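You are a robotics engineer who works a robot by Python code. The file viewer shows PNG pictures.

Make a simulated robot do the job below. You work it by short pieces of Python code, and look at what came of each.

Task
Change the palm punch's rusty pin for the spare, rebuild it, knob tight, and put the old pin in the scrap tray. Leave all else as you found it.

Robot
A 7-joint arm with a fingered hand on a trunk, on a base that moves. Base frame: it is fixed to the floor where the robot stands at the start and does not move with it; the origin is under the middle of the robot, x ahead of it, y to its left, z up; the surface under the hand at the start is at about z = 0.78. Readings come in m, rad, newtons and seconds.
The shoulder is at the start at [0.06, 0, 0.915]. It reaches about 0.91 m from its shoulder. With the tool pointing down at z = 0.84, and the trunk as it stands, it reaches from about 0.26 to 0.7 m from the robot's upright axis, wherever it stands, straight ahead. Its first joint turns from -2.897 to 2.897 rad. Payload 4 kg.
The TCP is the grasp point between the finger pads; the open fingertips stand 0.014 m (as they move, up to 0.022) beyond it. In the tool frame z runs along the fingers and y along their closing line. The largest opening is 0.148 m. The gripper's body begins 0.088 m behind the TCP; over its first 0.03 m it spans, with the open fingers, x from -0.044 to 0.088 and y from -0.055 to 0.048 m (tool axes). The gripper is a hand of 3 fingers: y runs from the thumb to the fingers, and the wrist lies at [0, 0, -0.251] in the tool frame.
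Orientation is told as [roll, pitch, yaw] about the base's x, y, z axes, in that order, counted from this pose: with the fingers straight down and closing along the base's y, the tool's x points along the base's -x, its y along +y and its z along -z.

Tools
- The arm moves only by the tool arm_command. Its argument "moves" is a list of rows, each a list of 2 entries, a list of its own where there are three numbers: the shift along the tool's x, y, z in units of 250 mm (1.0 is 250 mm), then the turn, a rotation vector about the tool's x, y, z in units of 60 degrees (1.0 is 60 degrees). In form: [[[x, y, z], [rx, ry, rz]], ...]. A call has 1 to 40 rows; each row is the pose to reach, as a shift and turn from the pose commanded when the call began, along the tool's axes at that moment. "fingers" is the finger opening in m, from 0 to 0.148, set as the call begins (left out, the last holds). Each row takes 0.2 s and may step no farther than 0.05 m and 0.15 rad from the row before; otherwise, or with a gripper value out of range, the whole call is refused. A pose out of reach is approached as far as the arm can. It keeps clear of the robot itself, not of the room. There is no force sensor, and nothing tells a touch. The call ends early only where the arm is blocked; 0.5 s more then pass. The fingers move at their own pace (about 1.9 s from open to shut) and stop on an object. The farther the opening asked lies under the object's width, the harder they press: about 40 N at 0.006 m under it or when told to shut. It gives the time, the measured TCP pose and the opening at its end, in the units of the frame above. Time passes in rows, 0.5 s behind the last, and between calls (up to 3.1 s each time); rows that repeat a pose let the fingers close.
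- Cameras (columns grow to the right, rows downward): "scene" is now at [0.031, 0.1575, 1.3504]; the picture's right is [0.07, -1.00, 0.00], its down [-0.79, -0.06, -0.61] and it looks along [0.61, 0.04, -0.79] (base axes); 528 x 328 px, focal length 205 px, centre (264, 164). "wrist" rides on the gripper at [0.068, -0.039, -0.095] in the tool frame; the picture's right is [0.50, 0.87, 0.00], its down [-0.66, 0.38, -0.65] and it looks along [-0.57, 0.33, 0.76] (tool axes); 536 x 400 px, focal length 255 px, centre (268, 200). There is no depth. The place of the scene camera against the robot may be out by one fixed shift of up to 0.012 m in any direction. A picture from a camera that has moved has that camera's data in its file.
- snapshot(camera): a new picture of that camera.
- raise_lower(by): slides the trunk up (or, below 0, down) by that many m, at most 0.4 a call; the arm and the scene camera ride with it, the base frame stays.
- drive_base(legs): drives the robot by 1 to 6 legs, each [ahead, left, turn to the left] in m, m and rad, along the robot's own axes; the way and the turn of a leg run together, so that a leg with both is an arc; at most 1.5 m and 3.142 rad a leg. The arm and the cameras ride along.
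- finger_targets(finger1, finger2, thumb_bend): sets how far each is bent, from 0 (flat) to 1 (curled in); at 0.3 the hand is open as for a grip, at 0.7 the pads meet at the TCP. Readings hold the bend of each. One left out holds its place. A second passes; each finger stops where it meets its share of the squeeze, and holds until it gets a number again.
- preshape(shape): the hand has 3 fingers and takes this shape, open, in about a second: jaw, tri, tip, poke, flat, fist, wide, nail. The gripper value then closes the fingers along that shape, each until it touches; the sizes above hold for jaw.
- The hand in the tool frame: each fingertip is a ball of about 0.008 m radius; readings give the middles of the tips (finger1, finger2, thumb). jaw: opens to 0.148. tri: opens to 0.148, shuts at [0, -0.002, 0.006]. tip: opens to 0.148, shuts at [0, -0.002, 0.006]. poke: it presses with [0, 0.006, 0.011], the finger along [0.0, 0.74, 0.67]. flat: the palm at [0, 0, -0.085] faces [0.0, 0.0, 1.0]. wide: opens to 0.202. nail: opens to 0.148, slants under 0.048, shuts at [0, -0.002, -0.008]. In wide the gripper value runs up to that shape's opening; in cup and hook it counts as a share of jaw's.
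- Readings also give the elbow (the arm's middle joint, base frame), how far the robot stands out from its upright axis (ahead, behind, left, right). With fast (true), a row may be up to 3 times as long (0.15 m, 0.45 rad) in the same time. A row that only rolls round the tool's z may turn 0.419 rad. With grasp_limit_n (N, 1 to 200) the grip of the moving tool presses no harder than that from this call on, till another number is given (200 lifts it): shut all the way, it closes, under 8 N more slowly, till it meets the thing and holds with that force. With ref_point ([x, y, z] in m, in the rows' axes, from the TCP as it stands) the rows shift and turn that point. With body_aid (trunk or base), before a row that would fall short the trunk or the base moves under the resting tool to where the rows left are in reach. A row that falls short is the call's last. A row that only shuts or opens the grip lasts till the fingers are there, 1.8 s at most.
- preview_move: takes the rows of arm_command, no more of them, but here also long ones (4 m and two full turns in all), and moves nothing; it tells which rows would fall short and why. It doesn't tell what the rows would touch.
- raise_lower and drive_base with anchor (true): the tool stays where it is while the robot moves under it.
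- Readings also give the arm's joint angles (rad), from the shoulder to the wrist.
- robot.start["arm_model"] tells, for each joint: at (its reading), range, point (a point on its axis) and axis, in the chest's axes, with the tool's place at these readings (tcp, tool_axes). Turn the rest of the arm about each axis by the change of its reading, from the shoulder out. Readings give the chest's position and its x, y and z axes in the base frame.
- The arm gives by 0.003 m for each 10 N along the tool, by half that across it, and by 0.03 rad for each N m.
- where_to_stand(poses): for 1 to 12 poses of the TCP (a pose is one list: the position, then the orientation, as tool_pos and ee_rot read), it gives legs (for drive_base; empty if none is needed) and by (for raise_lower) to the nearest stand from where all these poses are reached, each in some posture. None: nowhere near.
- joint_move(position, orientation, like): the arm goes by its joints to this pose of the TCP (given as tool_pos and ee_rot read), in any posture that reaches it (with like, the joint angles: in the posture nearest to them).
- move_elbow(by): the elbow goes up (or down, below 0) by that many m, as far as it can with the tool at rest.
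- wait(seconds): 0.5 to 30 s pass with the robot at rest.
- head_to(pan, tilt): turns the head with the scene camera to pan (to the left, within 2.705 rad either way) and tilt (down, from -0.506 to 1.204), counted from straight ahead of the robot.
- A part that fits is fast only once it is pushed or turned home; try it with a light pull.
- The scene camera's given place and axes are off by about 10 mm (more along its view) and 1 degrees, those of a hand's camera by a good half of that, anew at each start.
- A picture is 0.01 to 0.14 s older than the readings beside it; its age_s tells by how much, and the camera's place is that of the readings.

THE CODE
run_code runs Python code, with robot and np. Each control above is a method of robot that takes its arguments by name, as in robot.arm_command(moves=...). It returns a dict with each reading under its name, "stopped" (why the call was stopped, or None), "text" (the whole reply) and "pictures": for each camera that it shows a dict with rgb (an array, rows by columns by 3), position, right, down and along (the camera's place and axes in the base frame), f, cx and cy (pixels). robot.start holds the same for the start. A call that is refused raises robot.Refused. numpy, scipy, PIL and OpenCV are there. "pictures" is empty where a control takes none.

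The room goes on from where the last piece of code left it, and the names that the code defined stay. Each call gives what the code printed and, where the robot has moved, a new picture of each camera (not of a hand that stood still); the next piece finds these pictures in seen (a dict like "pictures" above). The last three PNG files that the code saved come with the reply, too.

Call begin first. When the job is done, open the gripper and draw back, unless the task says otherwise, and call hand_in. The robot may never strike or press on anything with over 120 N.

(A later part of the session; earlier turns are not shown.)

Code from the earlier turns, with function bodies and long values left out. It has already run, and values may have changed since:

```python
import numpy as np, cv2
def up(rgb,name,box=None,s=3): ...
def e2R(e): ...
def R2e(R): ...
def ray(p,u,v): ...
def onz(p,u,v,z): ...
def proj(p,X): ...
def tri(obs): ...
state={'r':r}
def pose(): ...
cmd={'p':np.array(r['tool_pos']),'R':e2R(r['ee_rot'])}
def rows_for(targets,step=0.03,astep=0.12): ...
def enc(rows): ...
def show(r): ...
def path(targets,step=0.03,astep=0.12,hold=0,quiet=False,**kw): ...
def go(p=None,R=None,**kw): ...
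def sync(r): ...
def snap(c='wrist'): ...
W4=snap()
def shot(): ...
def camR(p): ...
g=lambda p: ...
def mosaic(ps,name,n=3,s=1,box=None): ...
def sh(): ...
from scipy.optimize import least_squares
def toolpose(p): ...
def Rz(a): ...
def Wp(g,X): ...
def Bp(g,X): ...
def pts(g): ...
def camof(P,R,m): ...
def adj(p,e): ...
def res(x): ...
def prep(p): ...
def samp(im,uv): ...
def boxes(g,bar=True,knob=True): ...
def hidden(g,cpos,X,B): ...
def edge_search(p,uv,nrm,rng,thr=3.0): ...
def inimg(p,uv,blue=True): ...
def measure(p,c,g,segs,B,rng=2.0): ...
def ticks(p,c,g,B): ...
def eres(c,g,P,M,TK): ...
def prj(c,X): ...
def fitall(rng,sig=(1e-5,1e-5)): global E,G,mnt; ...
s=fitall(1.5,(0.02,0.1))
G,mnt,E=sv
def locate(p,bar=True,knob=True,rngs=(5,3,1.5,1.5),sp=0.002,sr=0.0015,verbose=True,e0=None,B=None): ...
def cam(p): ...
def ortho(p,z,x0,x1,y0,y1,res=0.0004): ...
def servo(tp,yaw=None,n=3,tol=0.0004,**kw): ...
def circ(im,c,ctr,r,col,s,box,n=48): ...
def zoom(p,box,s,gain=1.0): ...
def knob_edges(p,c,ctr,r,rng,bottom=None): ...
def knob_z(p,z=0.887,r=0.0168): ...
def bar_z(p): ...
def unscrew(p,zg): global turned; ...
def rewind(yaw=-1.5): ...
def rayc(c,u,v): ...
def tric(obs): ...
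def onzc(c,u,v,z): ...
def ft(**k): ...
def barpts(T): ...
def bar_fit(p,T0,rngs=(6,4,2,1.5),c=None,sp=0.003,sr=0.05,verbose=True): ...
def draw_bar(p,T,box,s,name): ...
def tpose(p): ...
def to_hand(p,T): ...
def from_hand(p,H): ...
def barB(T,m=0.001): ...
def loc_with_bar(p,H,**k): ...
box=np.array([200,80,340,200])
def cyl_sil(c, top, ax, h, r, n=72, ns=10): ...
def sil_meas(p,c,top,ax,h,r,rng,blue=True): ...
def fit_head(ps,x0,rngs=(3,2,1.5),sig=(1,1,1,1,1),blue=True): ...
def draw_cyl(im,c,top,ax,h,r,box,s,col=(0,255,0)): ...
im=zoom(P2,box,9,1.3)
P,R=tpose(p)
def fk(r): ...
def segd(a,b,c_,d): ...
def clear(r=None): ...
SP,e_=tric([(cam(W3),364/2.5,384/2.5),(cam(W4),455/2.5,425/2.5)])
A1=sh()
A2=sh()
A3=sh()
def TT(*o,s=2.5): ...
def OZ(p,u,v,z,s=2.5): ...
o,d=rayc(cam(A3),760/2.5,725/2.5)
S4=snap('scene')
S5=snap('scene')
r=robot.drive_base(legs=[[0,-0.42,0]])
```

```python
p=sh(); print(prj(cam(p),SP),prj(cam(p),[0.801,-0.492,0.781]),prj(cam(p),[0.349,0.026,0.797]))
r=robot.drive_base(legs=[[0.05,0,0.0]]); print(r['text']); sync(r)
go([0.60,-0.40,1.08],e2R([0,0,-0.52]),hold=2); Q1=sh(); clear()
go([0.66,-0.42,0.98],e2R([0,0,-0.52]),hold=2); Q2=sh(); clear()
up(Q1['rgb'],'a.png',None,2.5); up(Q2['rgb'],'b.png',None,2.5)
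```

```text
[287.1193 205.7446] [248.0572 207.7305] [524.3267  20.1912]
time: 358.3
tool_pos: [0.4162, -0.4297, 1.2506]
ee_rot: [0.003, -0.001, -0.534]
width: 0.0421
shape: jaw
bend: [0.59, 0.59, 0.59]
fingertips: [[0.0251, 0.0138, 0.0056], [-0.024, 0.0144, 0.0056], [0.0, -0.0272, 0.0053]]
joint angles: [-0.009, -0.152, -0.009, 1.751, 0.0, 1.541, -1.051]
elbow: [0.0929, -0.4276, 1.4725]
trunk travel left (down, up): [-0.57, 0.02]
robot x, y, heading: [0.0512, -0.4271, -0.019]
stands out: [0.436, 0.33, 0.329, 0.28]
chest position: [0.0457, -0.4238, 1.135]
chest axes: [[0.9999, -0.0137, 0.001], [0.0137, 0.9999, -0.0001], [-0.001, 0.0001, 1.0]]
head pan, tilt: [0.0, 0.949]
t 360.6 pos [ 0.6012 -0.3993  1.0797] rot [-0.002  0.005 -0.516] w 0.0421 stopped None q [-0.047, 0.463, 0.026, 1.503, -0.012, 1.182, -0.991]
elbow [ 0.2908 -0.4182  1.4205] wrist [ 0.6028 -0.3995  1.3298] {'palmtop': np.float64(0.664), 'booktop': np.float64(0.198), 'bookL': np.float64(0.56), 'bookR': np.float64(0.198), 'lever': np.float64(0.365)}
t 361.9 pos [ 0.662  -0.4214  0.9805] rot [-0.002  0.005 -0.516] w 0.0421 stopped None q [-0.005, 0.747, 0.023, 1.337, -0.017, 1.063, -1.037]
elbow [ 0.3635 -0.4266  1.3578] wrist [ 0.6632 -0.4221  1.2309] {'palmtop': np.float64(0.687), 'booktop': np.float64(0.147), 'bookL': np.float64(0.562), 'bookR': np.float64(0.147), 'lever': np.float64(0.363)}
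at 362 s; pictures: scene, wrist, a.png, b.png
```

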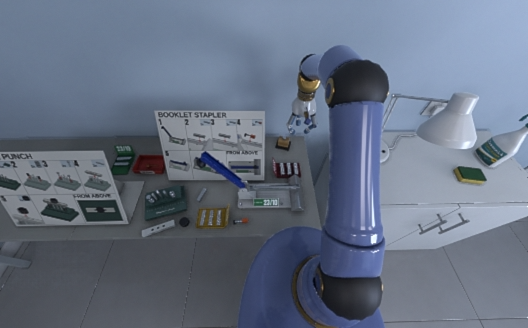

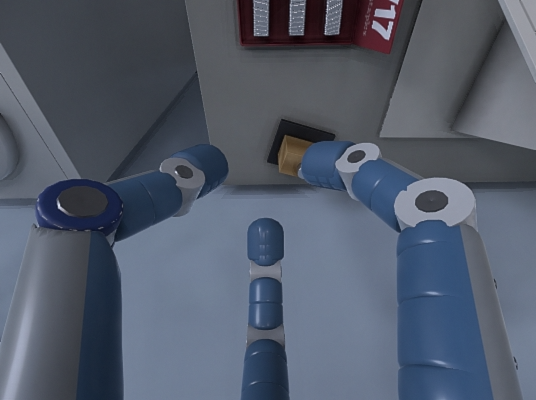

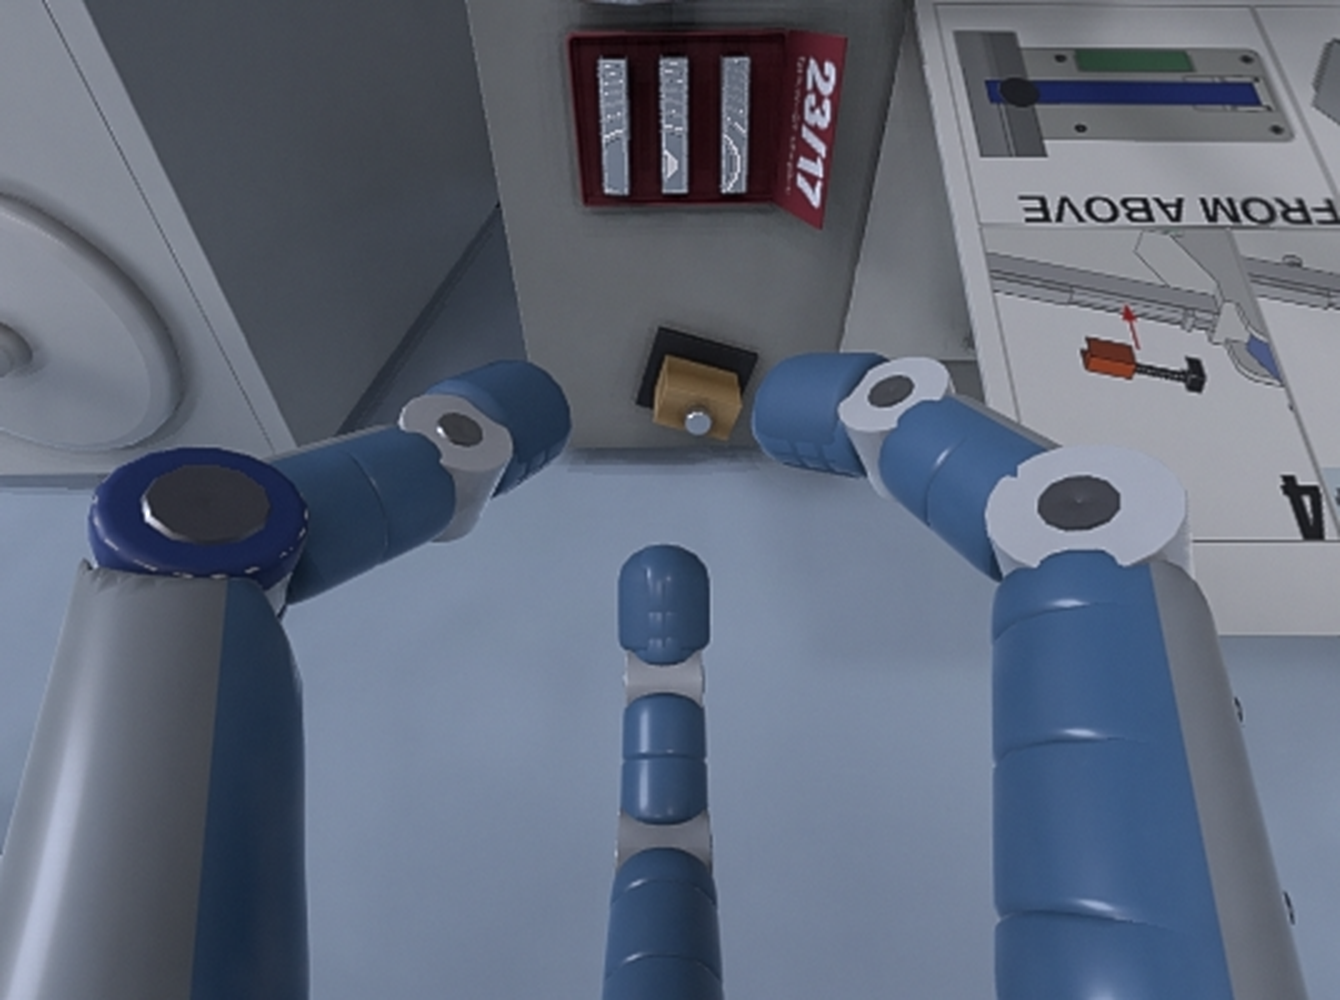

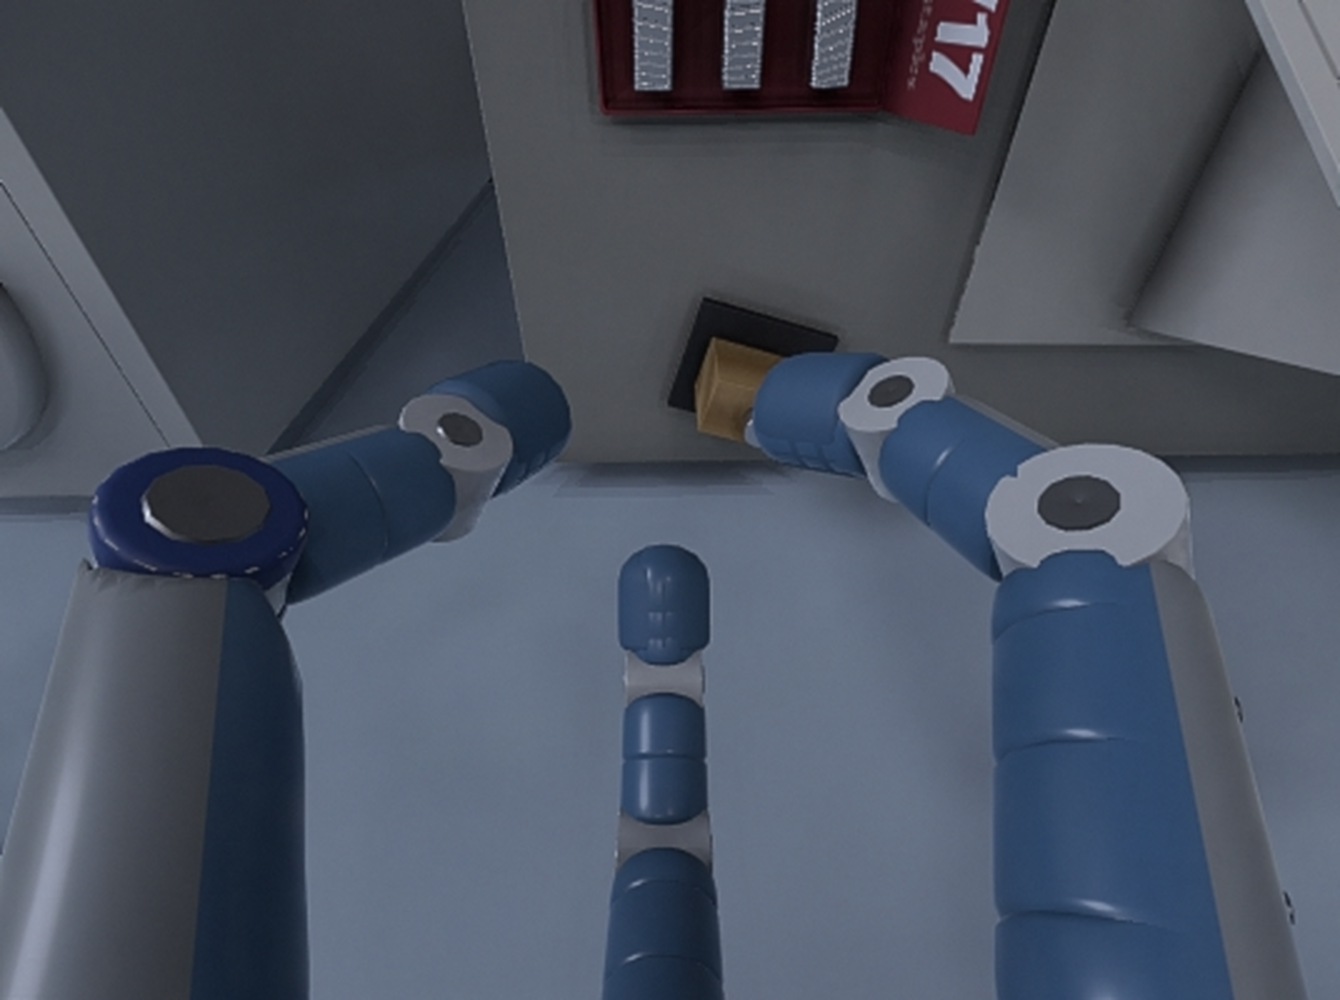

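```python
X,e_=tric([(cam(A1),245/2.5,410/2.5),(cam(p),137,66)]); print('cab front top',X,e_)
print('cab back edge',OZ(Q1,0,478,X[2]),OZ(Q2,0,497,X[2]),OZ(A1,408,718,X[2]))
print('table back',OZ(Q1,650,448,0.781),OZ(Q2,650,461,0.781))
YS=0.52
go([0.68,-0.39,0.95],e2R([0,0,-0.3]),hold=2); Q3=sh()
go([0.715,-0.40,0.90],e2R([0,0,YS]),hold=2); Q4=sh(); clear()
print(prj(cam(Q3),SP),prj(cam(Q4),SP))
up(Q3['rgb'],'a.png',(200,110,340,215),9); up(Q4['rgb'],'b.png',(200,110,340,215),9)
```

```text
cab front top [ 0.4165 -0.6987  0.7615] [[1.3, 0.4], [-1.1, -0.6]]
cab back edge [ 0.846 -0.948  0.762] [ 0.844 -0.847  0.762] [ 0.879 -0.698  0.762]
table back [ 0.803 -0.413  0.781] [ 0.802 -0.431  0.781]
t 363.0 pos [ 0.6825 -0.3906  0.95  ] rot [-0.001  0.001 -0.299] w 0.0421 stopped None q [-0.031, 0.852, 0.073, 1.243, -0.065, 1.049, -1.175]
t 364.9 pos [ 0.7163 -0.3986  0.9006] rot [0.    0.003 0.521] w 0.0421 stopped None q [0.059, 1.051, 0.244, 1.038, -0.241, 1.08, -1.925]
elbow [ 0.4179 -0.4389  1.272 ] wrist [ 0.7169 -0.3978  1.1502] {'palmtop': np.float64(0.678), 'booktop': np.float64(0.12), 'bookL': np.float64(0.537), 'bookR': np.float64(0.12), 'lever': np.float64(0.345)}
[262.8725 173.7705] [244.6004 175.8523]
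at 365 s; pictures: scene, wrist, a.png, b.png
```

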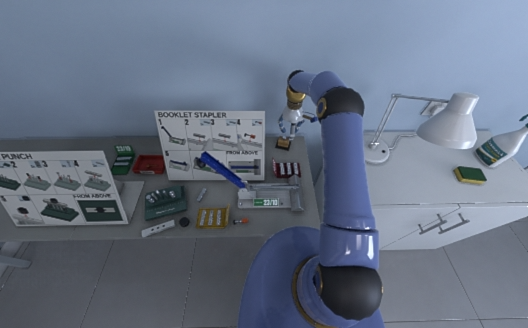

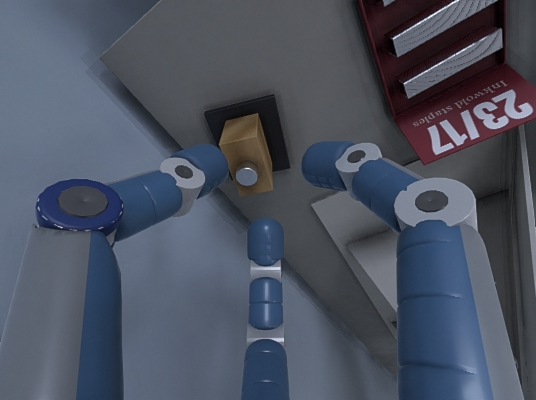

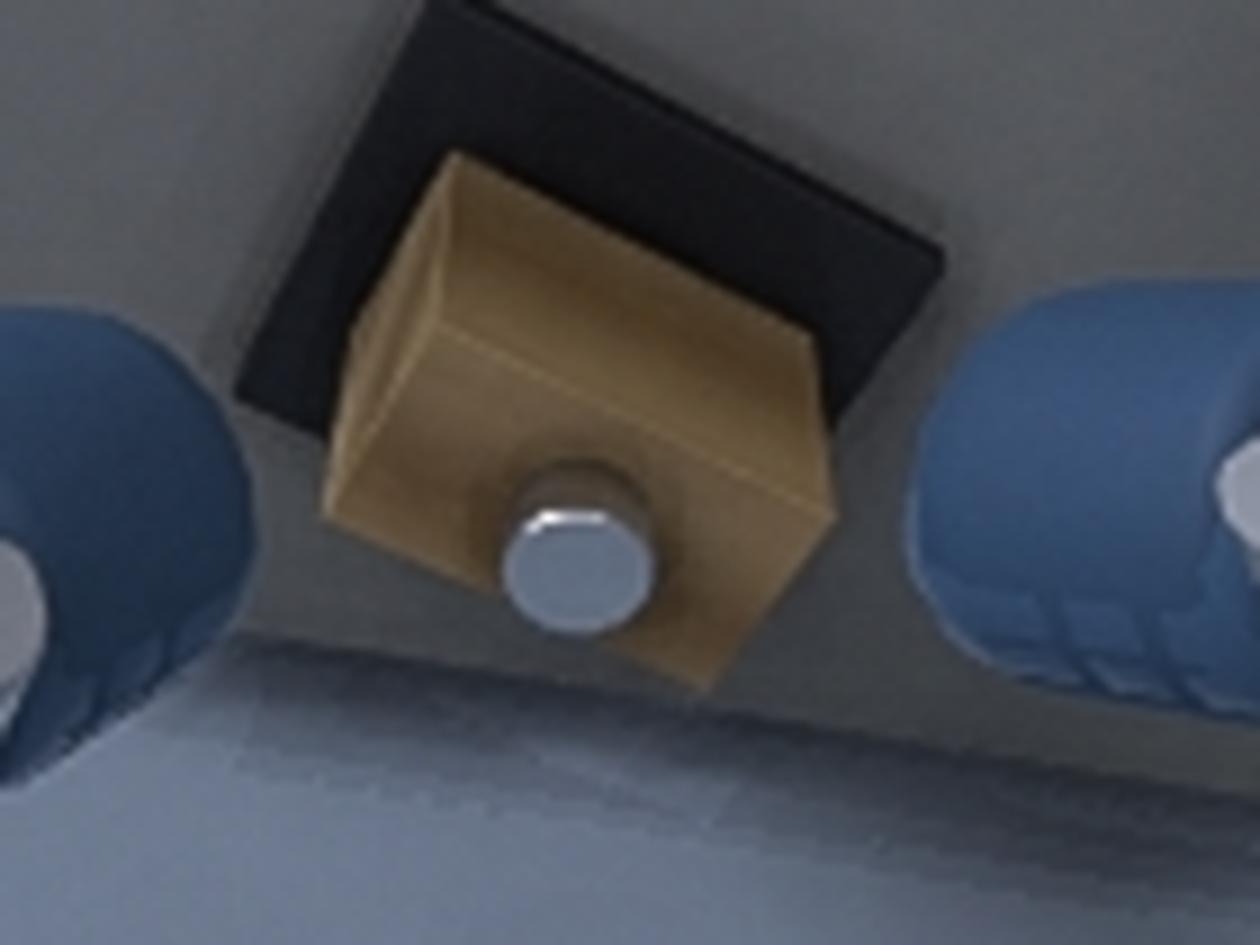

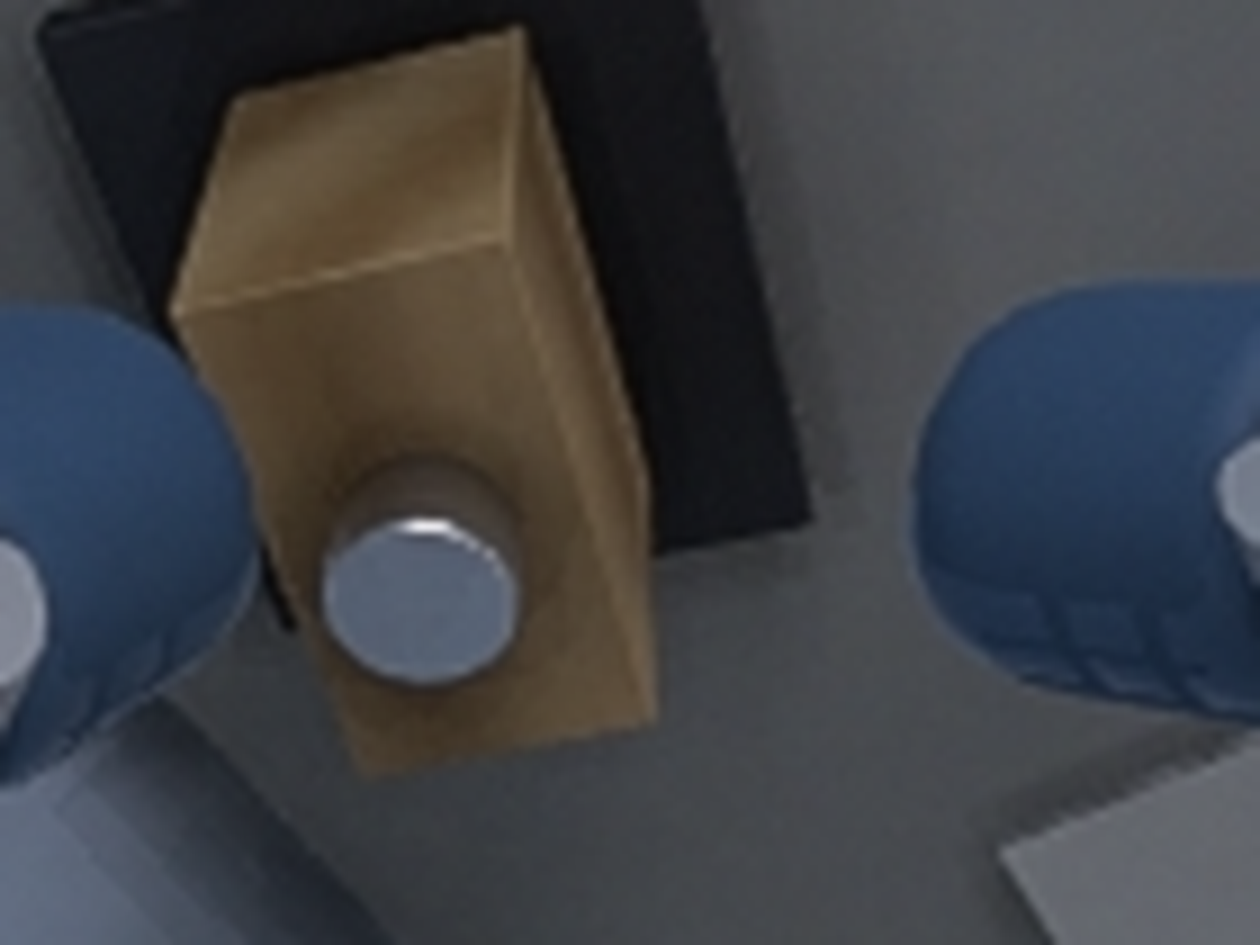

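```python
z9=lambda p,u,v:(cam(p),200+u/9,110+v/9)
SPn,e_=tric([z9(Q3,578,571),z9(Q4,421,601),(cam(Q1),698/2.5,423/2.5)]); print(SPn,e_)
cs=[]
for a,b in(((440,324),(505,240)),((834,516),(657,720)),((710,692),(371,779)),((324,514),(172,313))):
    X,e_=tric([z9(Q3,*a),z9(Q4,*b)]); cs.append(X); print(X,e_)
print(np.mean(cs,0))
print(tric([z9(Q3,456,150),z9(Q4,522,27)]))
go([SPn[0]-0.004,SPn[1],0.88],hold=2,step=0.015); Q5=sh(); clear()
print(prj(cam(Q5),SPn)); up(Q5['rgb'],'a.png',(200,90,340,195),9)
```

```text
[ 0.7431 -0.3799  0.8381] [[-0.3, -0.2], [0.2, -0.2], [0.2, 0.2]]
[ 0.7239 -0.3985  0.8261] [[-0.0, -0.0], [-0.0, 0.1]]
[ 0.7368 -0.3521  0.8279] [[-0.0, -0.1], [-0.0, 0.1]]
[ 0.7632 -0.3596  0.8281] [[-0.0, -0.2], [-0.1, 0.2]]
[ 0.7498 -0.4071  0.8267] [[0.0, 0.1], [0.1, -0.2]]
[ 0.7434 -0.3793  0.8272]
(array([ 0.7233, -0.3991,  0.7855]), [[-0.0, -0.1], [-0.0, 0.1]])
t 366.0 pos [ 0.7409 -0.3797  0.8788] rot [0.    0.003 0.516] w 0.0421 stopped None q [0.007, 1.196, 0.241, 0.806, -0.246, 1.164, -1.92]
elbow [ 0.4346 -0.4233  1.2258] wrist [ 0.7424 -0.38    1.1295] {'palmtop': np.float64(0.663), 'booktop': np.float64(0.112), 'bookL': np.float64(0.521), 'bookR': np.float64(0.112), 'lever': np.float64(0.346)}
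[262.3389 158.4043]
at 366 s; pictures: scene, wrist, a.png
```

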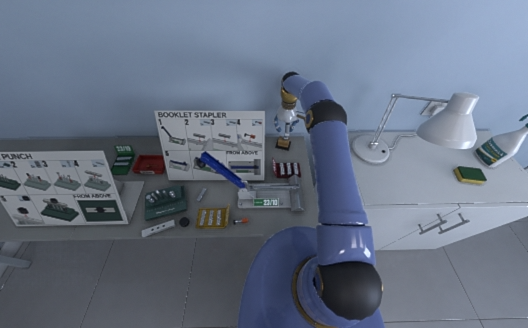

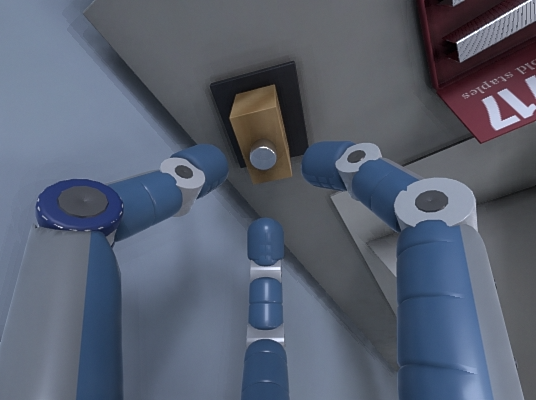

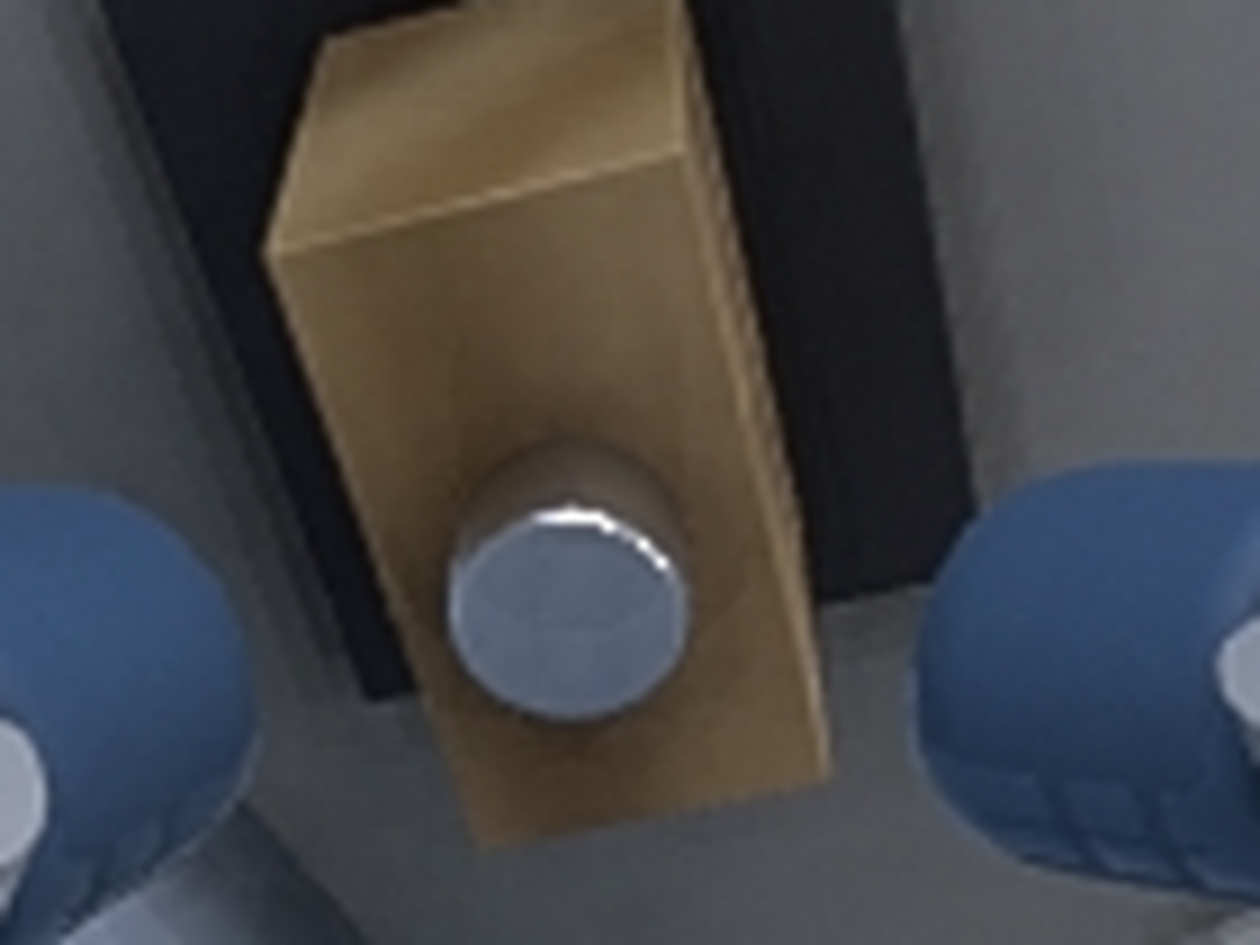

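```python
def head_xy(p,X,r=0.0079,rngs=(4,2,1.5)):
    prep(p); c=cam(p); x=np.array(X,float); a=np.linspace(0,2*np.pi,60,endpoint=False); U=np.stack([np.cos(a),np.sin(a),0*a],1)
    v=x[:2]-c[0][:2]; v/=np.linalg.norm(v); far=(U[:,:2]@v)>-0.2
    for rng in rngs:
        uv=prj(c,x+r*U); t=np.roll(uv,-1,0)-np.roll(uv,1,0); n=np.stack([-t[:,1],t[:,0]],1); n/=np.linalg.norm(n,axis=1)[:,None]
        q,ok,st=edge_search(p,uv,n,rng); ok&=far
        s=least_squares(lambda y:((prj(c,np.r_[y,x[2]]+r*U)-q)*n).sum(1)[ok],x[:2],loss='soft_l1',f_scale=0.3,x_scale=0.001); x[:2]=s.x
    return x
X=head_xy(Q5,SPn); print(X,X-Q5['P'])
SPn[:2]=0.5*(SPn[:2]+X[:2])
go(fingers=0.032,hold=2)
p=Q5
for z in (0.856,0.846,0.8418,0.8418):
    cmd['p']=p['P'].copy(); go([X[0],X[1],z],step=0.006,hold=2,quiet=True); p=sh(); X=head_xy(p,X); print(p['P'],R2e(p['R']),X-p['P'])
Q6=p; up(p['rgb'],'a.png',(185,120,345,250),7); clear()
```

```text
[ 0.7428 -0.3794  0.8381] [ 0.0016  0.0003 -0.0404]
t 367.4 pos [ 0.7411 -0.3796  0.879 ] rot [0.    0.003 0.516] w 0.0311 stopped None q [0.007, 1.194, 0.241, 0.81, -0.246, 1.162, -1.92]
[ 0.7422 -0.378   0.8556] [-0.0009  0.0031  0.517 ] [ 0.0004 -0.0026 -0.0175]
[ 0.7431 -0.3812  0.8467] [-0.0002  0.0029  0.5173] [-0.      0.0015 -0.0086]
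[ 0.7438 -0.3806  0.8426] [-0.0001  0.0025  0.5178] [-0.0002 -0.     -0.0045]
[ 0.7427 -0.3801  0.8419] [-0.0008 -0.0005  0.5193] [ 0.0001  0.0002 -0.0037]
elbow [ 0.4397 -0.4227  1.2041] wrist [ 0.743  -0.3808  1.0938] {'palmtop': np.float64(0.659), 'booktop': np.float64(0.113), 'bookL': np.float64(0.521), 'bookR': np.float64(0.113), 'lever': np.float64(0.336)}
at 371 s; pictures: scene, wrist, a.png
```

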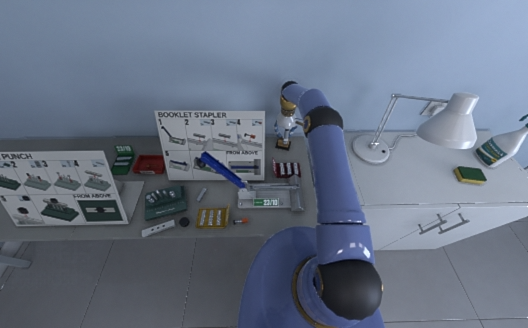

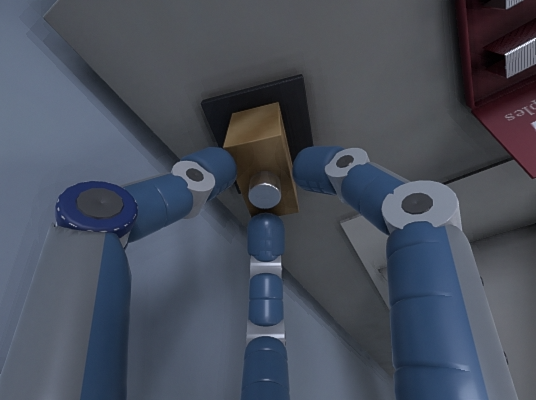

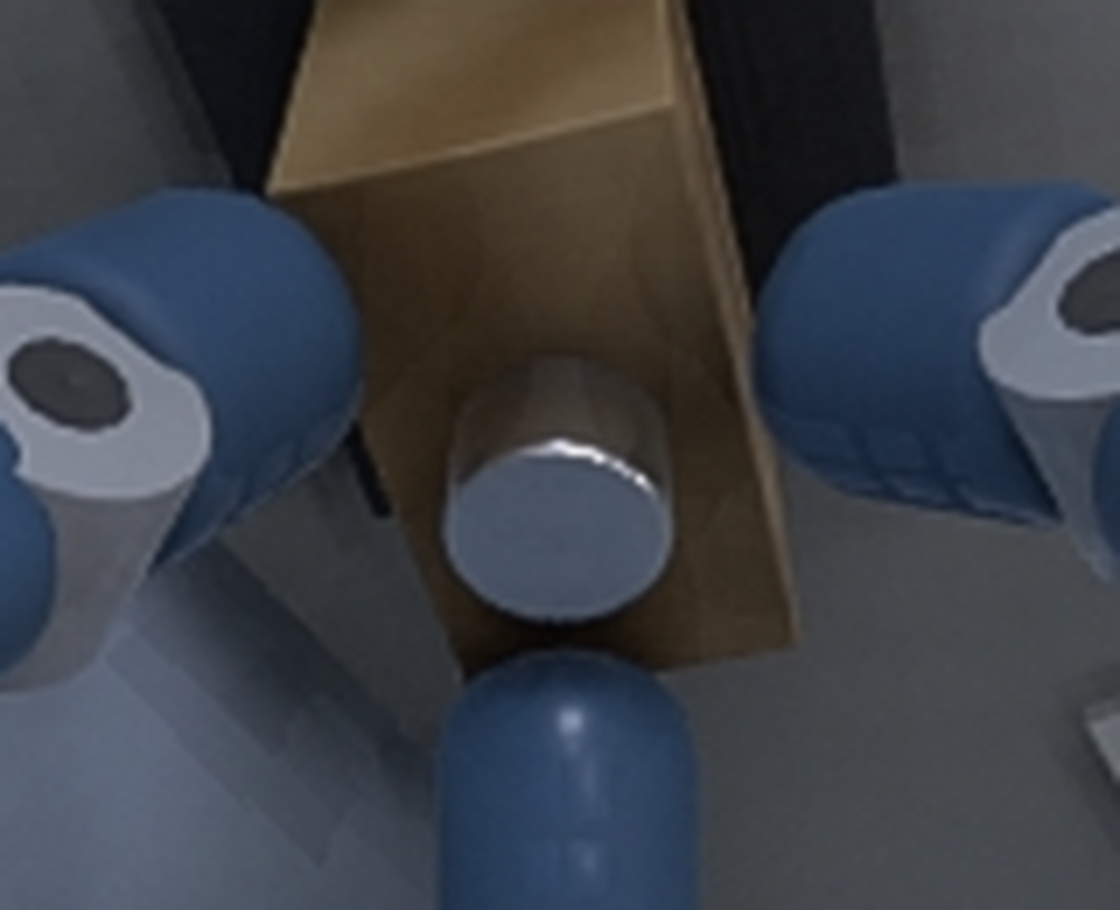

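```python
go(cmd['p']-[0,0,0.001],hold=2); Q7=sh()
r=go(fingers=0.005,grasp_limit_n=8,hold=6); print(r['fingertips'],r['bend']); Q8=sh()
go(cmd['p']+[0,0,0.012],step=0.002,hold=1); Q9=sh()
mosaic([Q7,Q8,Q9],'a.png',3,5,(210,90,320,230))
```

```text
t 371.7 pos [ 0.7436 -0.3803  0.8422] rot [-0.001  0.     0.519] w 0.0314 stopped None q [0.003, 1.265, 0.237, 0.782, -0.251, 1.117, -1.922]
t 373.7 pos [ 0.7428 -0.3797  0.8406] rot [0.    0.005 0.518] w 0.0224 stopped None q [0.002, 1.267, 0.236, 0.782, -0.253, 1.115, -1.922]
[[0.016, 0.0109, 0.0064], [-0.0122, 0.007, 0.0029], [-0.0004, -0.0186, 0.0061]] [0.64, 0.68, 0.64]
t 375.6 pos [ 0.7415 -0.3819  0.8535] rot [0.001 0.003 0.518] w 0.0076 stopped None q [0.005, 1.239, 0.237, 0.798, -0.251, 1.126, -1.92]
at 376 s; pictures: scene, wrist, a.png
```

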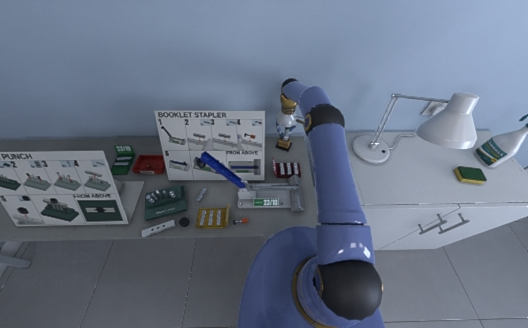

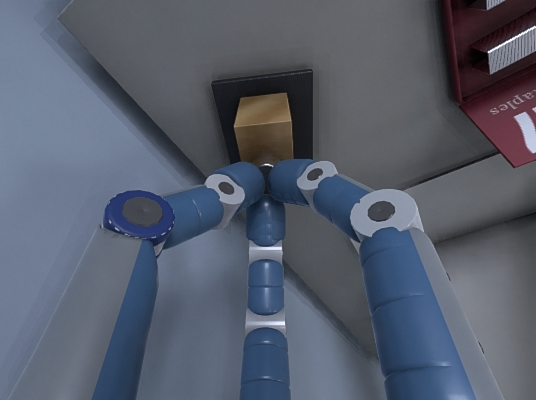

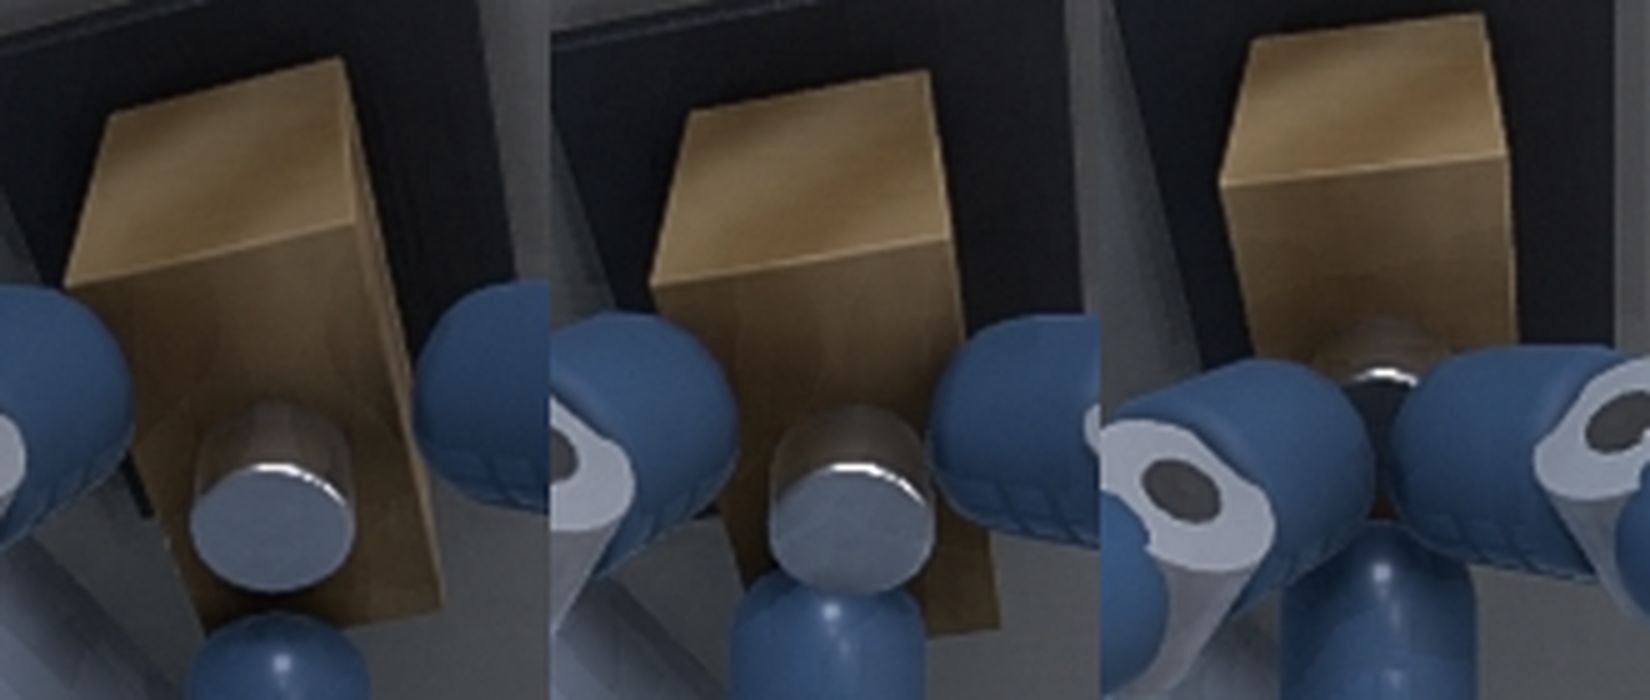

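```python
go(cmd['p']+[0,0,0.02]); go(fingers=0.045,hold=3); Q10=sh()
def hpts(h):
    x,y,a,bw,bl,zt,pw,pl,zp=h; d={}
    for n,(s,t) in zip('ABCD',((-1,-1),(-1,1),(1,1),(1,-1))):
        d['t'+n]=Rz(a)@[s*bw,t*bl,zt]+[x,y,0]; d['b'+n]=Rz(a)@[s*bw,t*bl,zp]+[x,y,0]; d['p'+n]=Rz(a)@[s*pw,t*pl,zp]+[x,y,0]
    return d
HSEG=[(k+a,k+b) for k in 'tbp' for a,b in('AB','BC','CD','DA')]+[('t'+a,'b'+a) for a in 'ABCD']
def hmeas(p,c,h,rng):
    prep(p); P=hpts(h); f=lambda g,X:np.asarray(X,float)@Rz(h[2]).T+[h[0],h[1],0]
    B=[(f,[-h[3],-h[4],h[8]],[h[3],h[4],h[5]]),(f,[-.009,-.009,h[5]],[.009,.009,h[5]+0.012])]; M=[]
    f_=p['fl']; 
    for a,b in HSEG:
        n=int(np.clip(np.linalg.norm(prj(c,P[a])-prj(c,P[b]))/3,3,40)); t=np.linspace(0.1,0.9,n)
        X=P[a]+t[:,None]*(P[b]-P[a]); uv=prj(c,X); d=uv[-1]-uv[0]; d/=np.linalg.norm(d); nr=np.tile([-d[1],d[0]],(n,1))
        ok=inimg(p,uv)&~hidden(G,c[0],X,B); q,k,st=edge_search(p,uv,nr,rng,thr=6); ok&=k
        if ok.sum()>=3: M.append((a,b,t[ok],q[ok],nr[ok]))
    return M
QV=[Q1,Q3,Q4,Q5,Q6,Q7]; h=np.array([0.7434,-0.3793,-0.28,0.0136,0.0243,0.8272,0.024,0.034,0.7845]); EQ=np.zeros((len(QV),6))
for rng in (4,3,2,1.5):
    Ms=[hmeas(p,camof(*adj(p,e),mnt),h,rng) for p,e in zip(QV,EQ)]
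    def f(x):
        e=x[9:].reshape(-1,6); P=hpts(x[:9]); o=[(e[:,:3]/0.0005).ravel(),(e[:,3:]/0.001).ravel()]
        for p,ei,M in zip(QV,e,Ms):
            r=eres(camof(*adj(p,ei),mnt),G,P,M,([],[])); o.append(np.sign(r)*np.sqrt(np.log1p(r*r)))
        return np.concatenate(o)
    s=least_squares(f,np.r_[h,EQ.ravel()],x_scale=0.001); h=s.x[:9]; EQ=s.x[9:].reshape(-1,6)
print(h,s.cost,len(s.fun),np.sqrt(np.diag(np.linalg.inv(s.jac.T@s.jac)))[:9]*1000)
for p,e in zip(QV,EQ): p['LP'],p['LR']=adj(p,e); p['c']=camof(p['LP'],p['LR'],mnt); print(p['LP'],e[:3])
print(tric([z9(Q3,578,571),z9(Q4,421,601),(cam(Q5),200+569/9,90+617/9),(cam(Q6),264.7,196.1)]))
H_orig=h.copy()
box=np.array([185,50,345,220]); im=zoom(Q6,box,6,1.4); P=hpts(h)
for a,b in HSEG:
    for t in np.linspace(0,1,20):
        q=(prj(Q6['c'],P[a]+t*(P[b]-P[a]))-box[:2])*6; cv2.circle(im,(int(q[0]),int(q[1])),1,(255,0,0),-1)
up(im,'a.png',None,1); up(Q10['rgb'],'b.png',(185,50,345,220),6)
```

```text
t 376.2 pos [ 0.7417 -0.3807  0.8736] rot [0.    0.003 0.518] w 0.0049 stopped None q [0.005, 1.206, 0.241, 0.805, -0.248, 1.154, -1.918]
t 377.8 pos [ 0.7416 -0.381   0.8734] rot [0.001 0.005 0.518] w 0.0463 stopped None q [0.005, 1.206, 0.241, 0.803, -0.248, 1.155, -1.92]
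Traceback (most recent call last):
  File "code57", line 21, in <module>
    Ms=[hmeas(p,camof(*adj(p,e),mnt),h,rng) for p,e in zip(QV,EQ)]
                       ~~~^^^^^
  File "code14", line 34, in adj
    def adj(p,e): return p['P']+e[:3], Rot.from_rotvec(e[3:6]).as_matrix()@p['R']
                         ~^^^^^
KeyError: 'P'
at 378 s; pictures: scene, wrist
```

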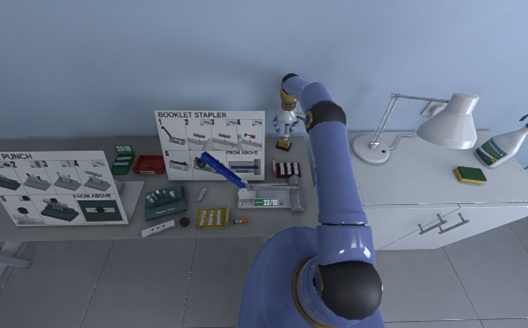

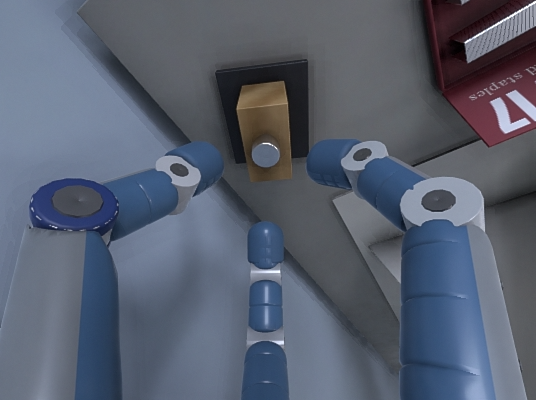

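```python
for p in QV+[Q8,Q9,Q10]: prep(p)
for rng in (4,3,2,1.5):
    Ms=[hmeas(p,camof(*adj(p,e),mnt),h,rng) for p,e in zip(QV,EQ)]
    def f(x):
        e=x[9:].reshape(-1,6); P=hpts(x[:9]); o=[(e[:,:3]/0.0005).ravel(),(e[:,3:]/0.001).ravel()]
        for p,ei,M in zip(QV,e,Ms):
            r=eres(camof(*adj(p,ei),mnt),G,P,M,([],[])); o.append(np.sign(r)*np.sqrt(np.log1p(r*r)))
        return np.concatenate(o)
    s=least_squares(f,np.r_[h,EQ.ravel()],x_scale=0.001); h=s.x[:9]; EQ=s.x[9:].reshape(-1,6)
print(h,s.cost,len(s.fun),np.sqrt(np.diag(np.linalg.inv(s.jac.T@s.jac)))[:9]*1000)
for p,e in zip(QV,EQ): p['LP'],p['LR']=adj(p,e); p['c']=camof(p['LP'],p['LR'],mnt); print(p['LP'],e[:3])
print(tric([z9(Q3,578,571),z9(Q4,421,601),(cam(Q5),200+569/9,90+617/9),(cam(Q6),264.7,196.1)]))
H_orig=h.copy()
def hdraw(p,h,name):
    box=np.array([185,50,345,220]); im=zoom(p,box,6,1.4); P=hpts(h)
    for a,b in HSEG:
        for t in np.linspace(0,1,20):
            q=(prj(cam(p),P[a]+t*(P[b]-P[a]))-box[:2])*6; cv2.circle(im,(int(q[0]),int(q[1])),1,(255,0,0),-1)
    up(im,name,None,1)
hdraw(Q6,h,'a.png')
def hloc(p,h0,rngs=(6,4,2,1.5)):
    prep(p); h=h0.copy(); e=np.zeros(6)
    for rng in rngs:
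        M=hmeas(p,camof(*adj(p,e),mnt),h,rng)
        def f(x):
            r=eres(camof(*adj(p,np.r_[0,0,x[3:]]),mnt),G,hpts(np.r_[x[:3],h[3:]]),M,([],[]))
            return np.r_[x[3]/0.001,x[4:]/0.001,np.sign(r)*np.sqrt(np.log1p(r*r))]
        s=least_squares(f,np.r_[h[:3],e[2:]],x_scale=0.001); h[:3]=s.x[:3]; e[2:]=s.x[3:]
    p['LP'],p['LR']=adj(p,e); p['c']=camof(p['LP'],p['LR'],mnt); print('holder',h[:3],'tool',p['LP'],'ez %.4f'%e[2],len(s.fun),round(s.cost/len(s.fun),2)); return h
h2=h.copy(); h2[2]-=0.13; h2=hloc(Q10,h2); hdraw(Q10,h2,'b.png')
```

```text
[ 0.7431 -0.3798 -0.2936  0.0139  0.0245  0.828   0.1495  0.0359  0.786 ] 154.64425005224228 717 [0.3344 0.3041 1.329  0.0595 0.099  0.5721 0.5784 0.1528 0.722 ]
[ 0.6006 -0.3991  1.0799] [-0.0003  0.0002 -0.0001]
[ 0.6824 -0.3908  0.9497] [-0.0004 -0.0002 -0.0001]
[ 0.7161 -0.3979  0.8991] [-0.      0.0004 -0.001 ]
[ 0.7416 -0.3802  0.8784] [ 0.0004 -0.0004 -0.0001]
[ 0.7429 -0.3801  0.8424] [0.0002 0.     0.0006]
[ 0.743  -0.3798  0.8424] [0.0002 0.     0.0007]
(array([ 0.7432, -0.3796,  0.8375]), [[0.0, 0.1], [-0.1, 0.1], [0.2, 0.0], [-0.0, -0.3]])
holder [ 0.738  -0.3827 -0.4277] tool [ 0.7411 -0.3799  0.8727] ez 0.0001 137 0.15
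at 378 s; pictures: a.png, b.png
```

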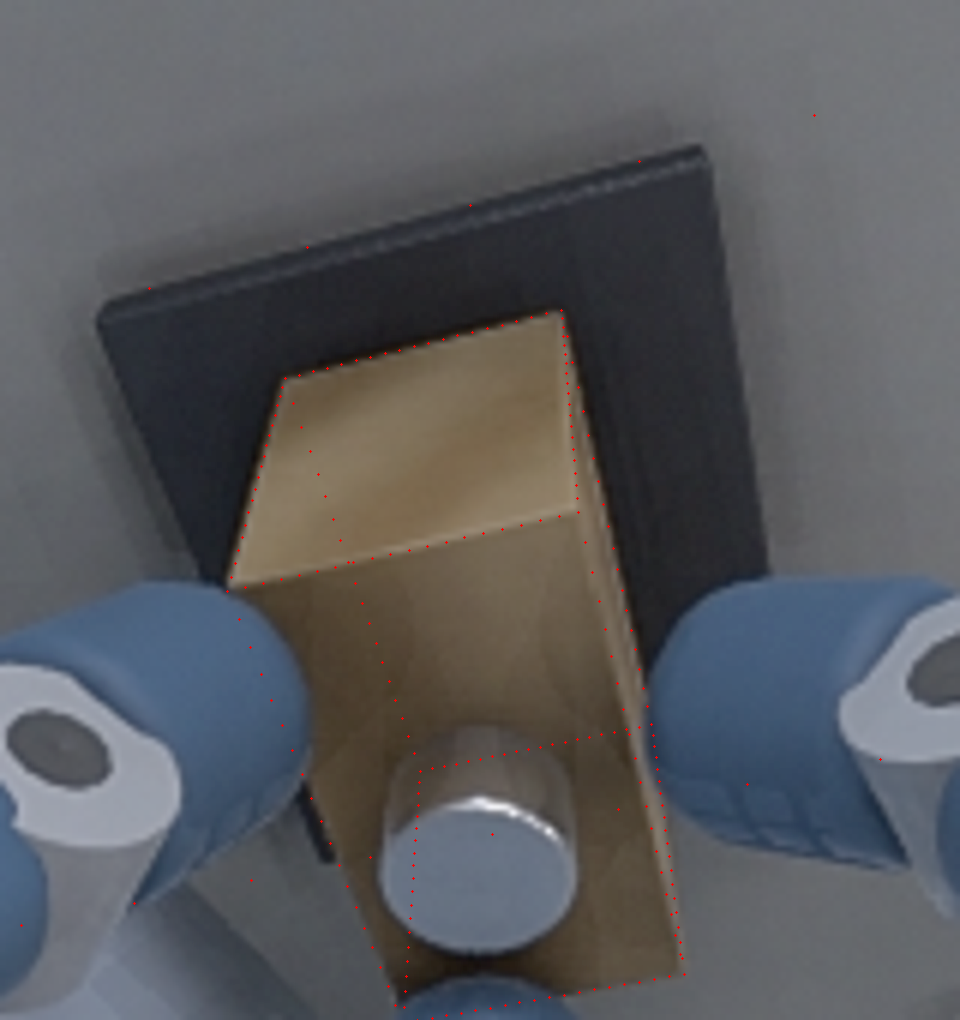

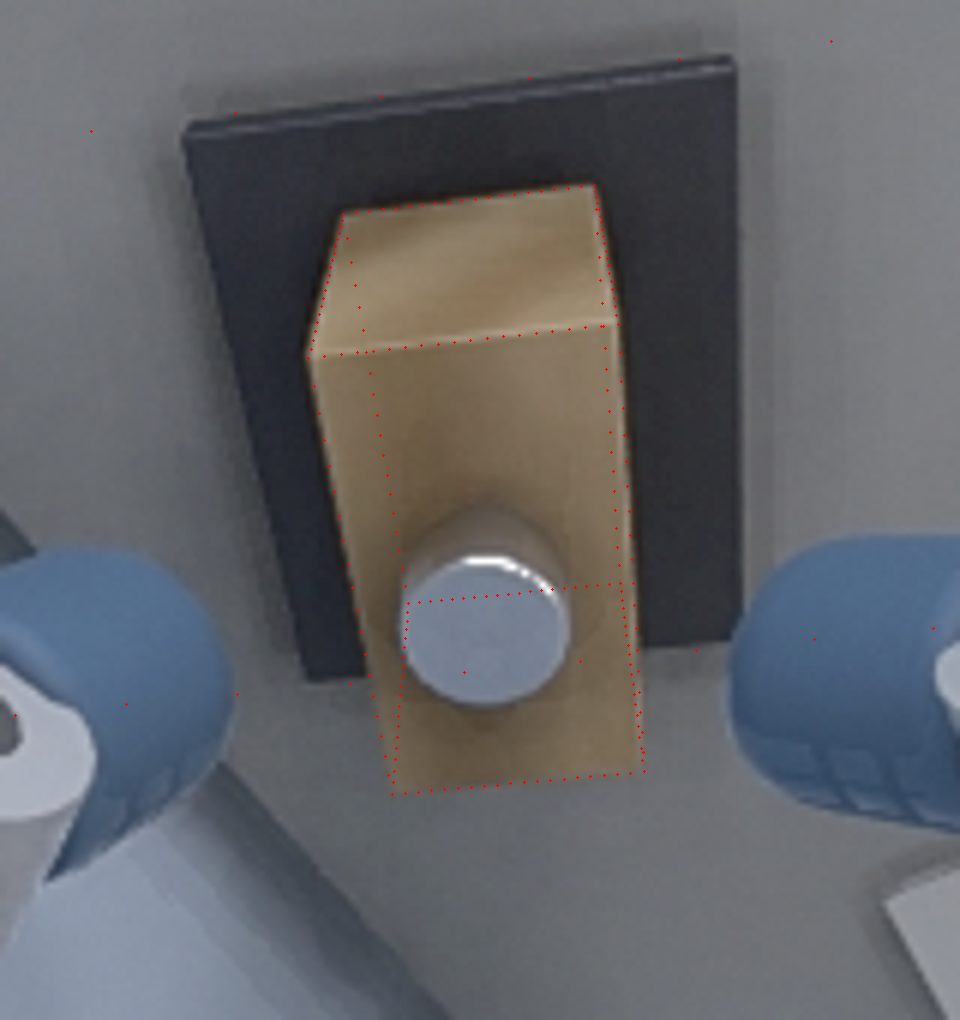

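```python
h2[6]=0.0252; h2[7]=0.0356
go(fingers=0.0205,hold=3)
p=Q10; X=head_xy(p,[h2[0],h2[1],0.8378]); print(X)
for z in (0.857,0.848,0.8445,0.843):
    cmd['p']=p['LP'].copy(); go([X[0],X[1],z],step=0.005,hold=2,quiet=True); p=sh(); h2=hloc(p,h2,(3,2,1.5)); X=np.r_[h2[:2],0.8378]; print(X-p['LP'],head_xy(p,X,rngs=(1.5,1.5))-p['LP'],state['r']['fingertips'])
Q11=p; up(p['rgb'],'a.png',(185,120,345,250),7)
```

```text
t 379.7 pos [ 0.7416 -0.381   0.8734] rot [0.001 0.005 0.518] w 0.0201 stopped None q [0.005, 1.206, 0.241, 0.803, -0.248, 1.155, -1.92]
[ 0.7385 -0.3833  0.8378]
holder [ 0.7386 -0.3826 -0.4239] tool [ 0.7401 -0.3831  0.8559] ez -0.0003 106 0.12
[-0.0015  0.0006 -0.0181] [-0.001  -0.0001 -0.0181] [[0.0161, 0.0084, 0.0062], [-0.0156, 0.0084, 0.0061], [0.0, -0.0175, 0.0056]]
holder [ 0.7377 -0.3832 -0.4236] tool [ 0.738  -0.3835  0.8479] ez -0.0004 106 0.18
[-0.0003  0.0003 -0.0101] [ 0.0003 -0.0003 -0.0101] [[0.0161, 0.0084, 0.0062], [-0.0156, 0.0084, 0.0061], [0.0, -0.0175, 0.0056]]
holder [ 0.7383 -0.383  -0.4238] tool [ 0.7378 -0.3831  0.8443] ez -0.0009 105 0.18
[ 0.0004  0.0001 -0.0065] [ 0.001  -0.0007 -0.0065] [[0.0161, 0.0084, 0.0062], [-0.0156, 0.0084, 0.0061], [0.0, -0.0175, 0.0056]]
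holder [ 0.7387 -0.3825 -0.4237] tool [ 0.7394 -0.3826  0.8431] ez 0.0001 105 0.19
[-0.0007  0.0001 -0.0053] [-0.0001 -0.0007 -0.0053] [[0.0161, 0.0084, 0.0062], [-0.0156, 0.0084, 0.0061], [0.0, -0.0175, 0.0056]]
at 383 s; pictures: scene, wrist, a.png
```

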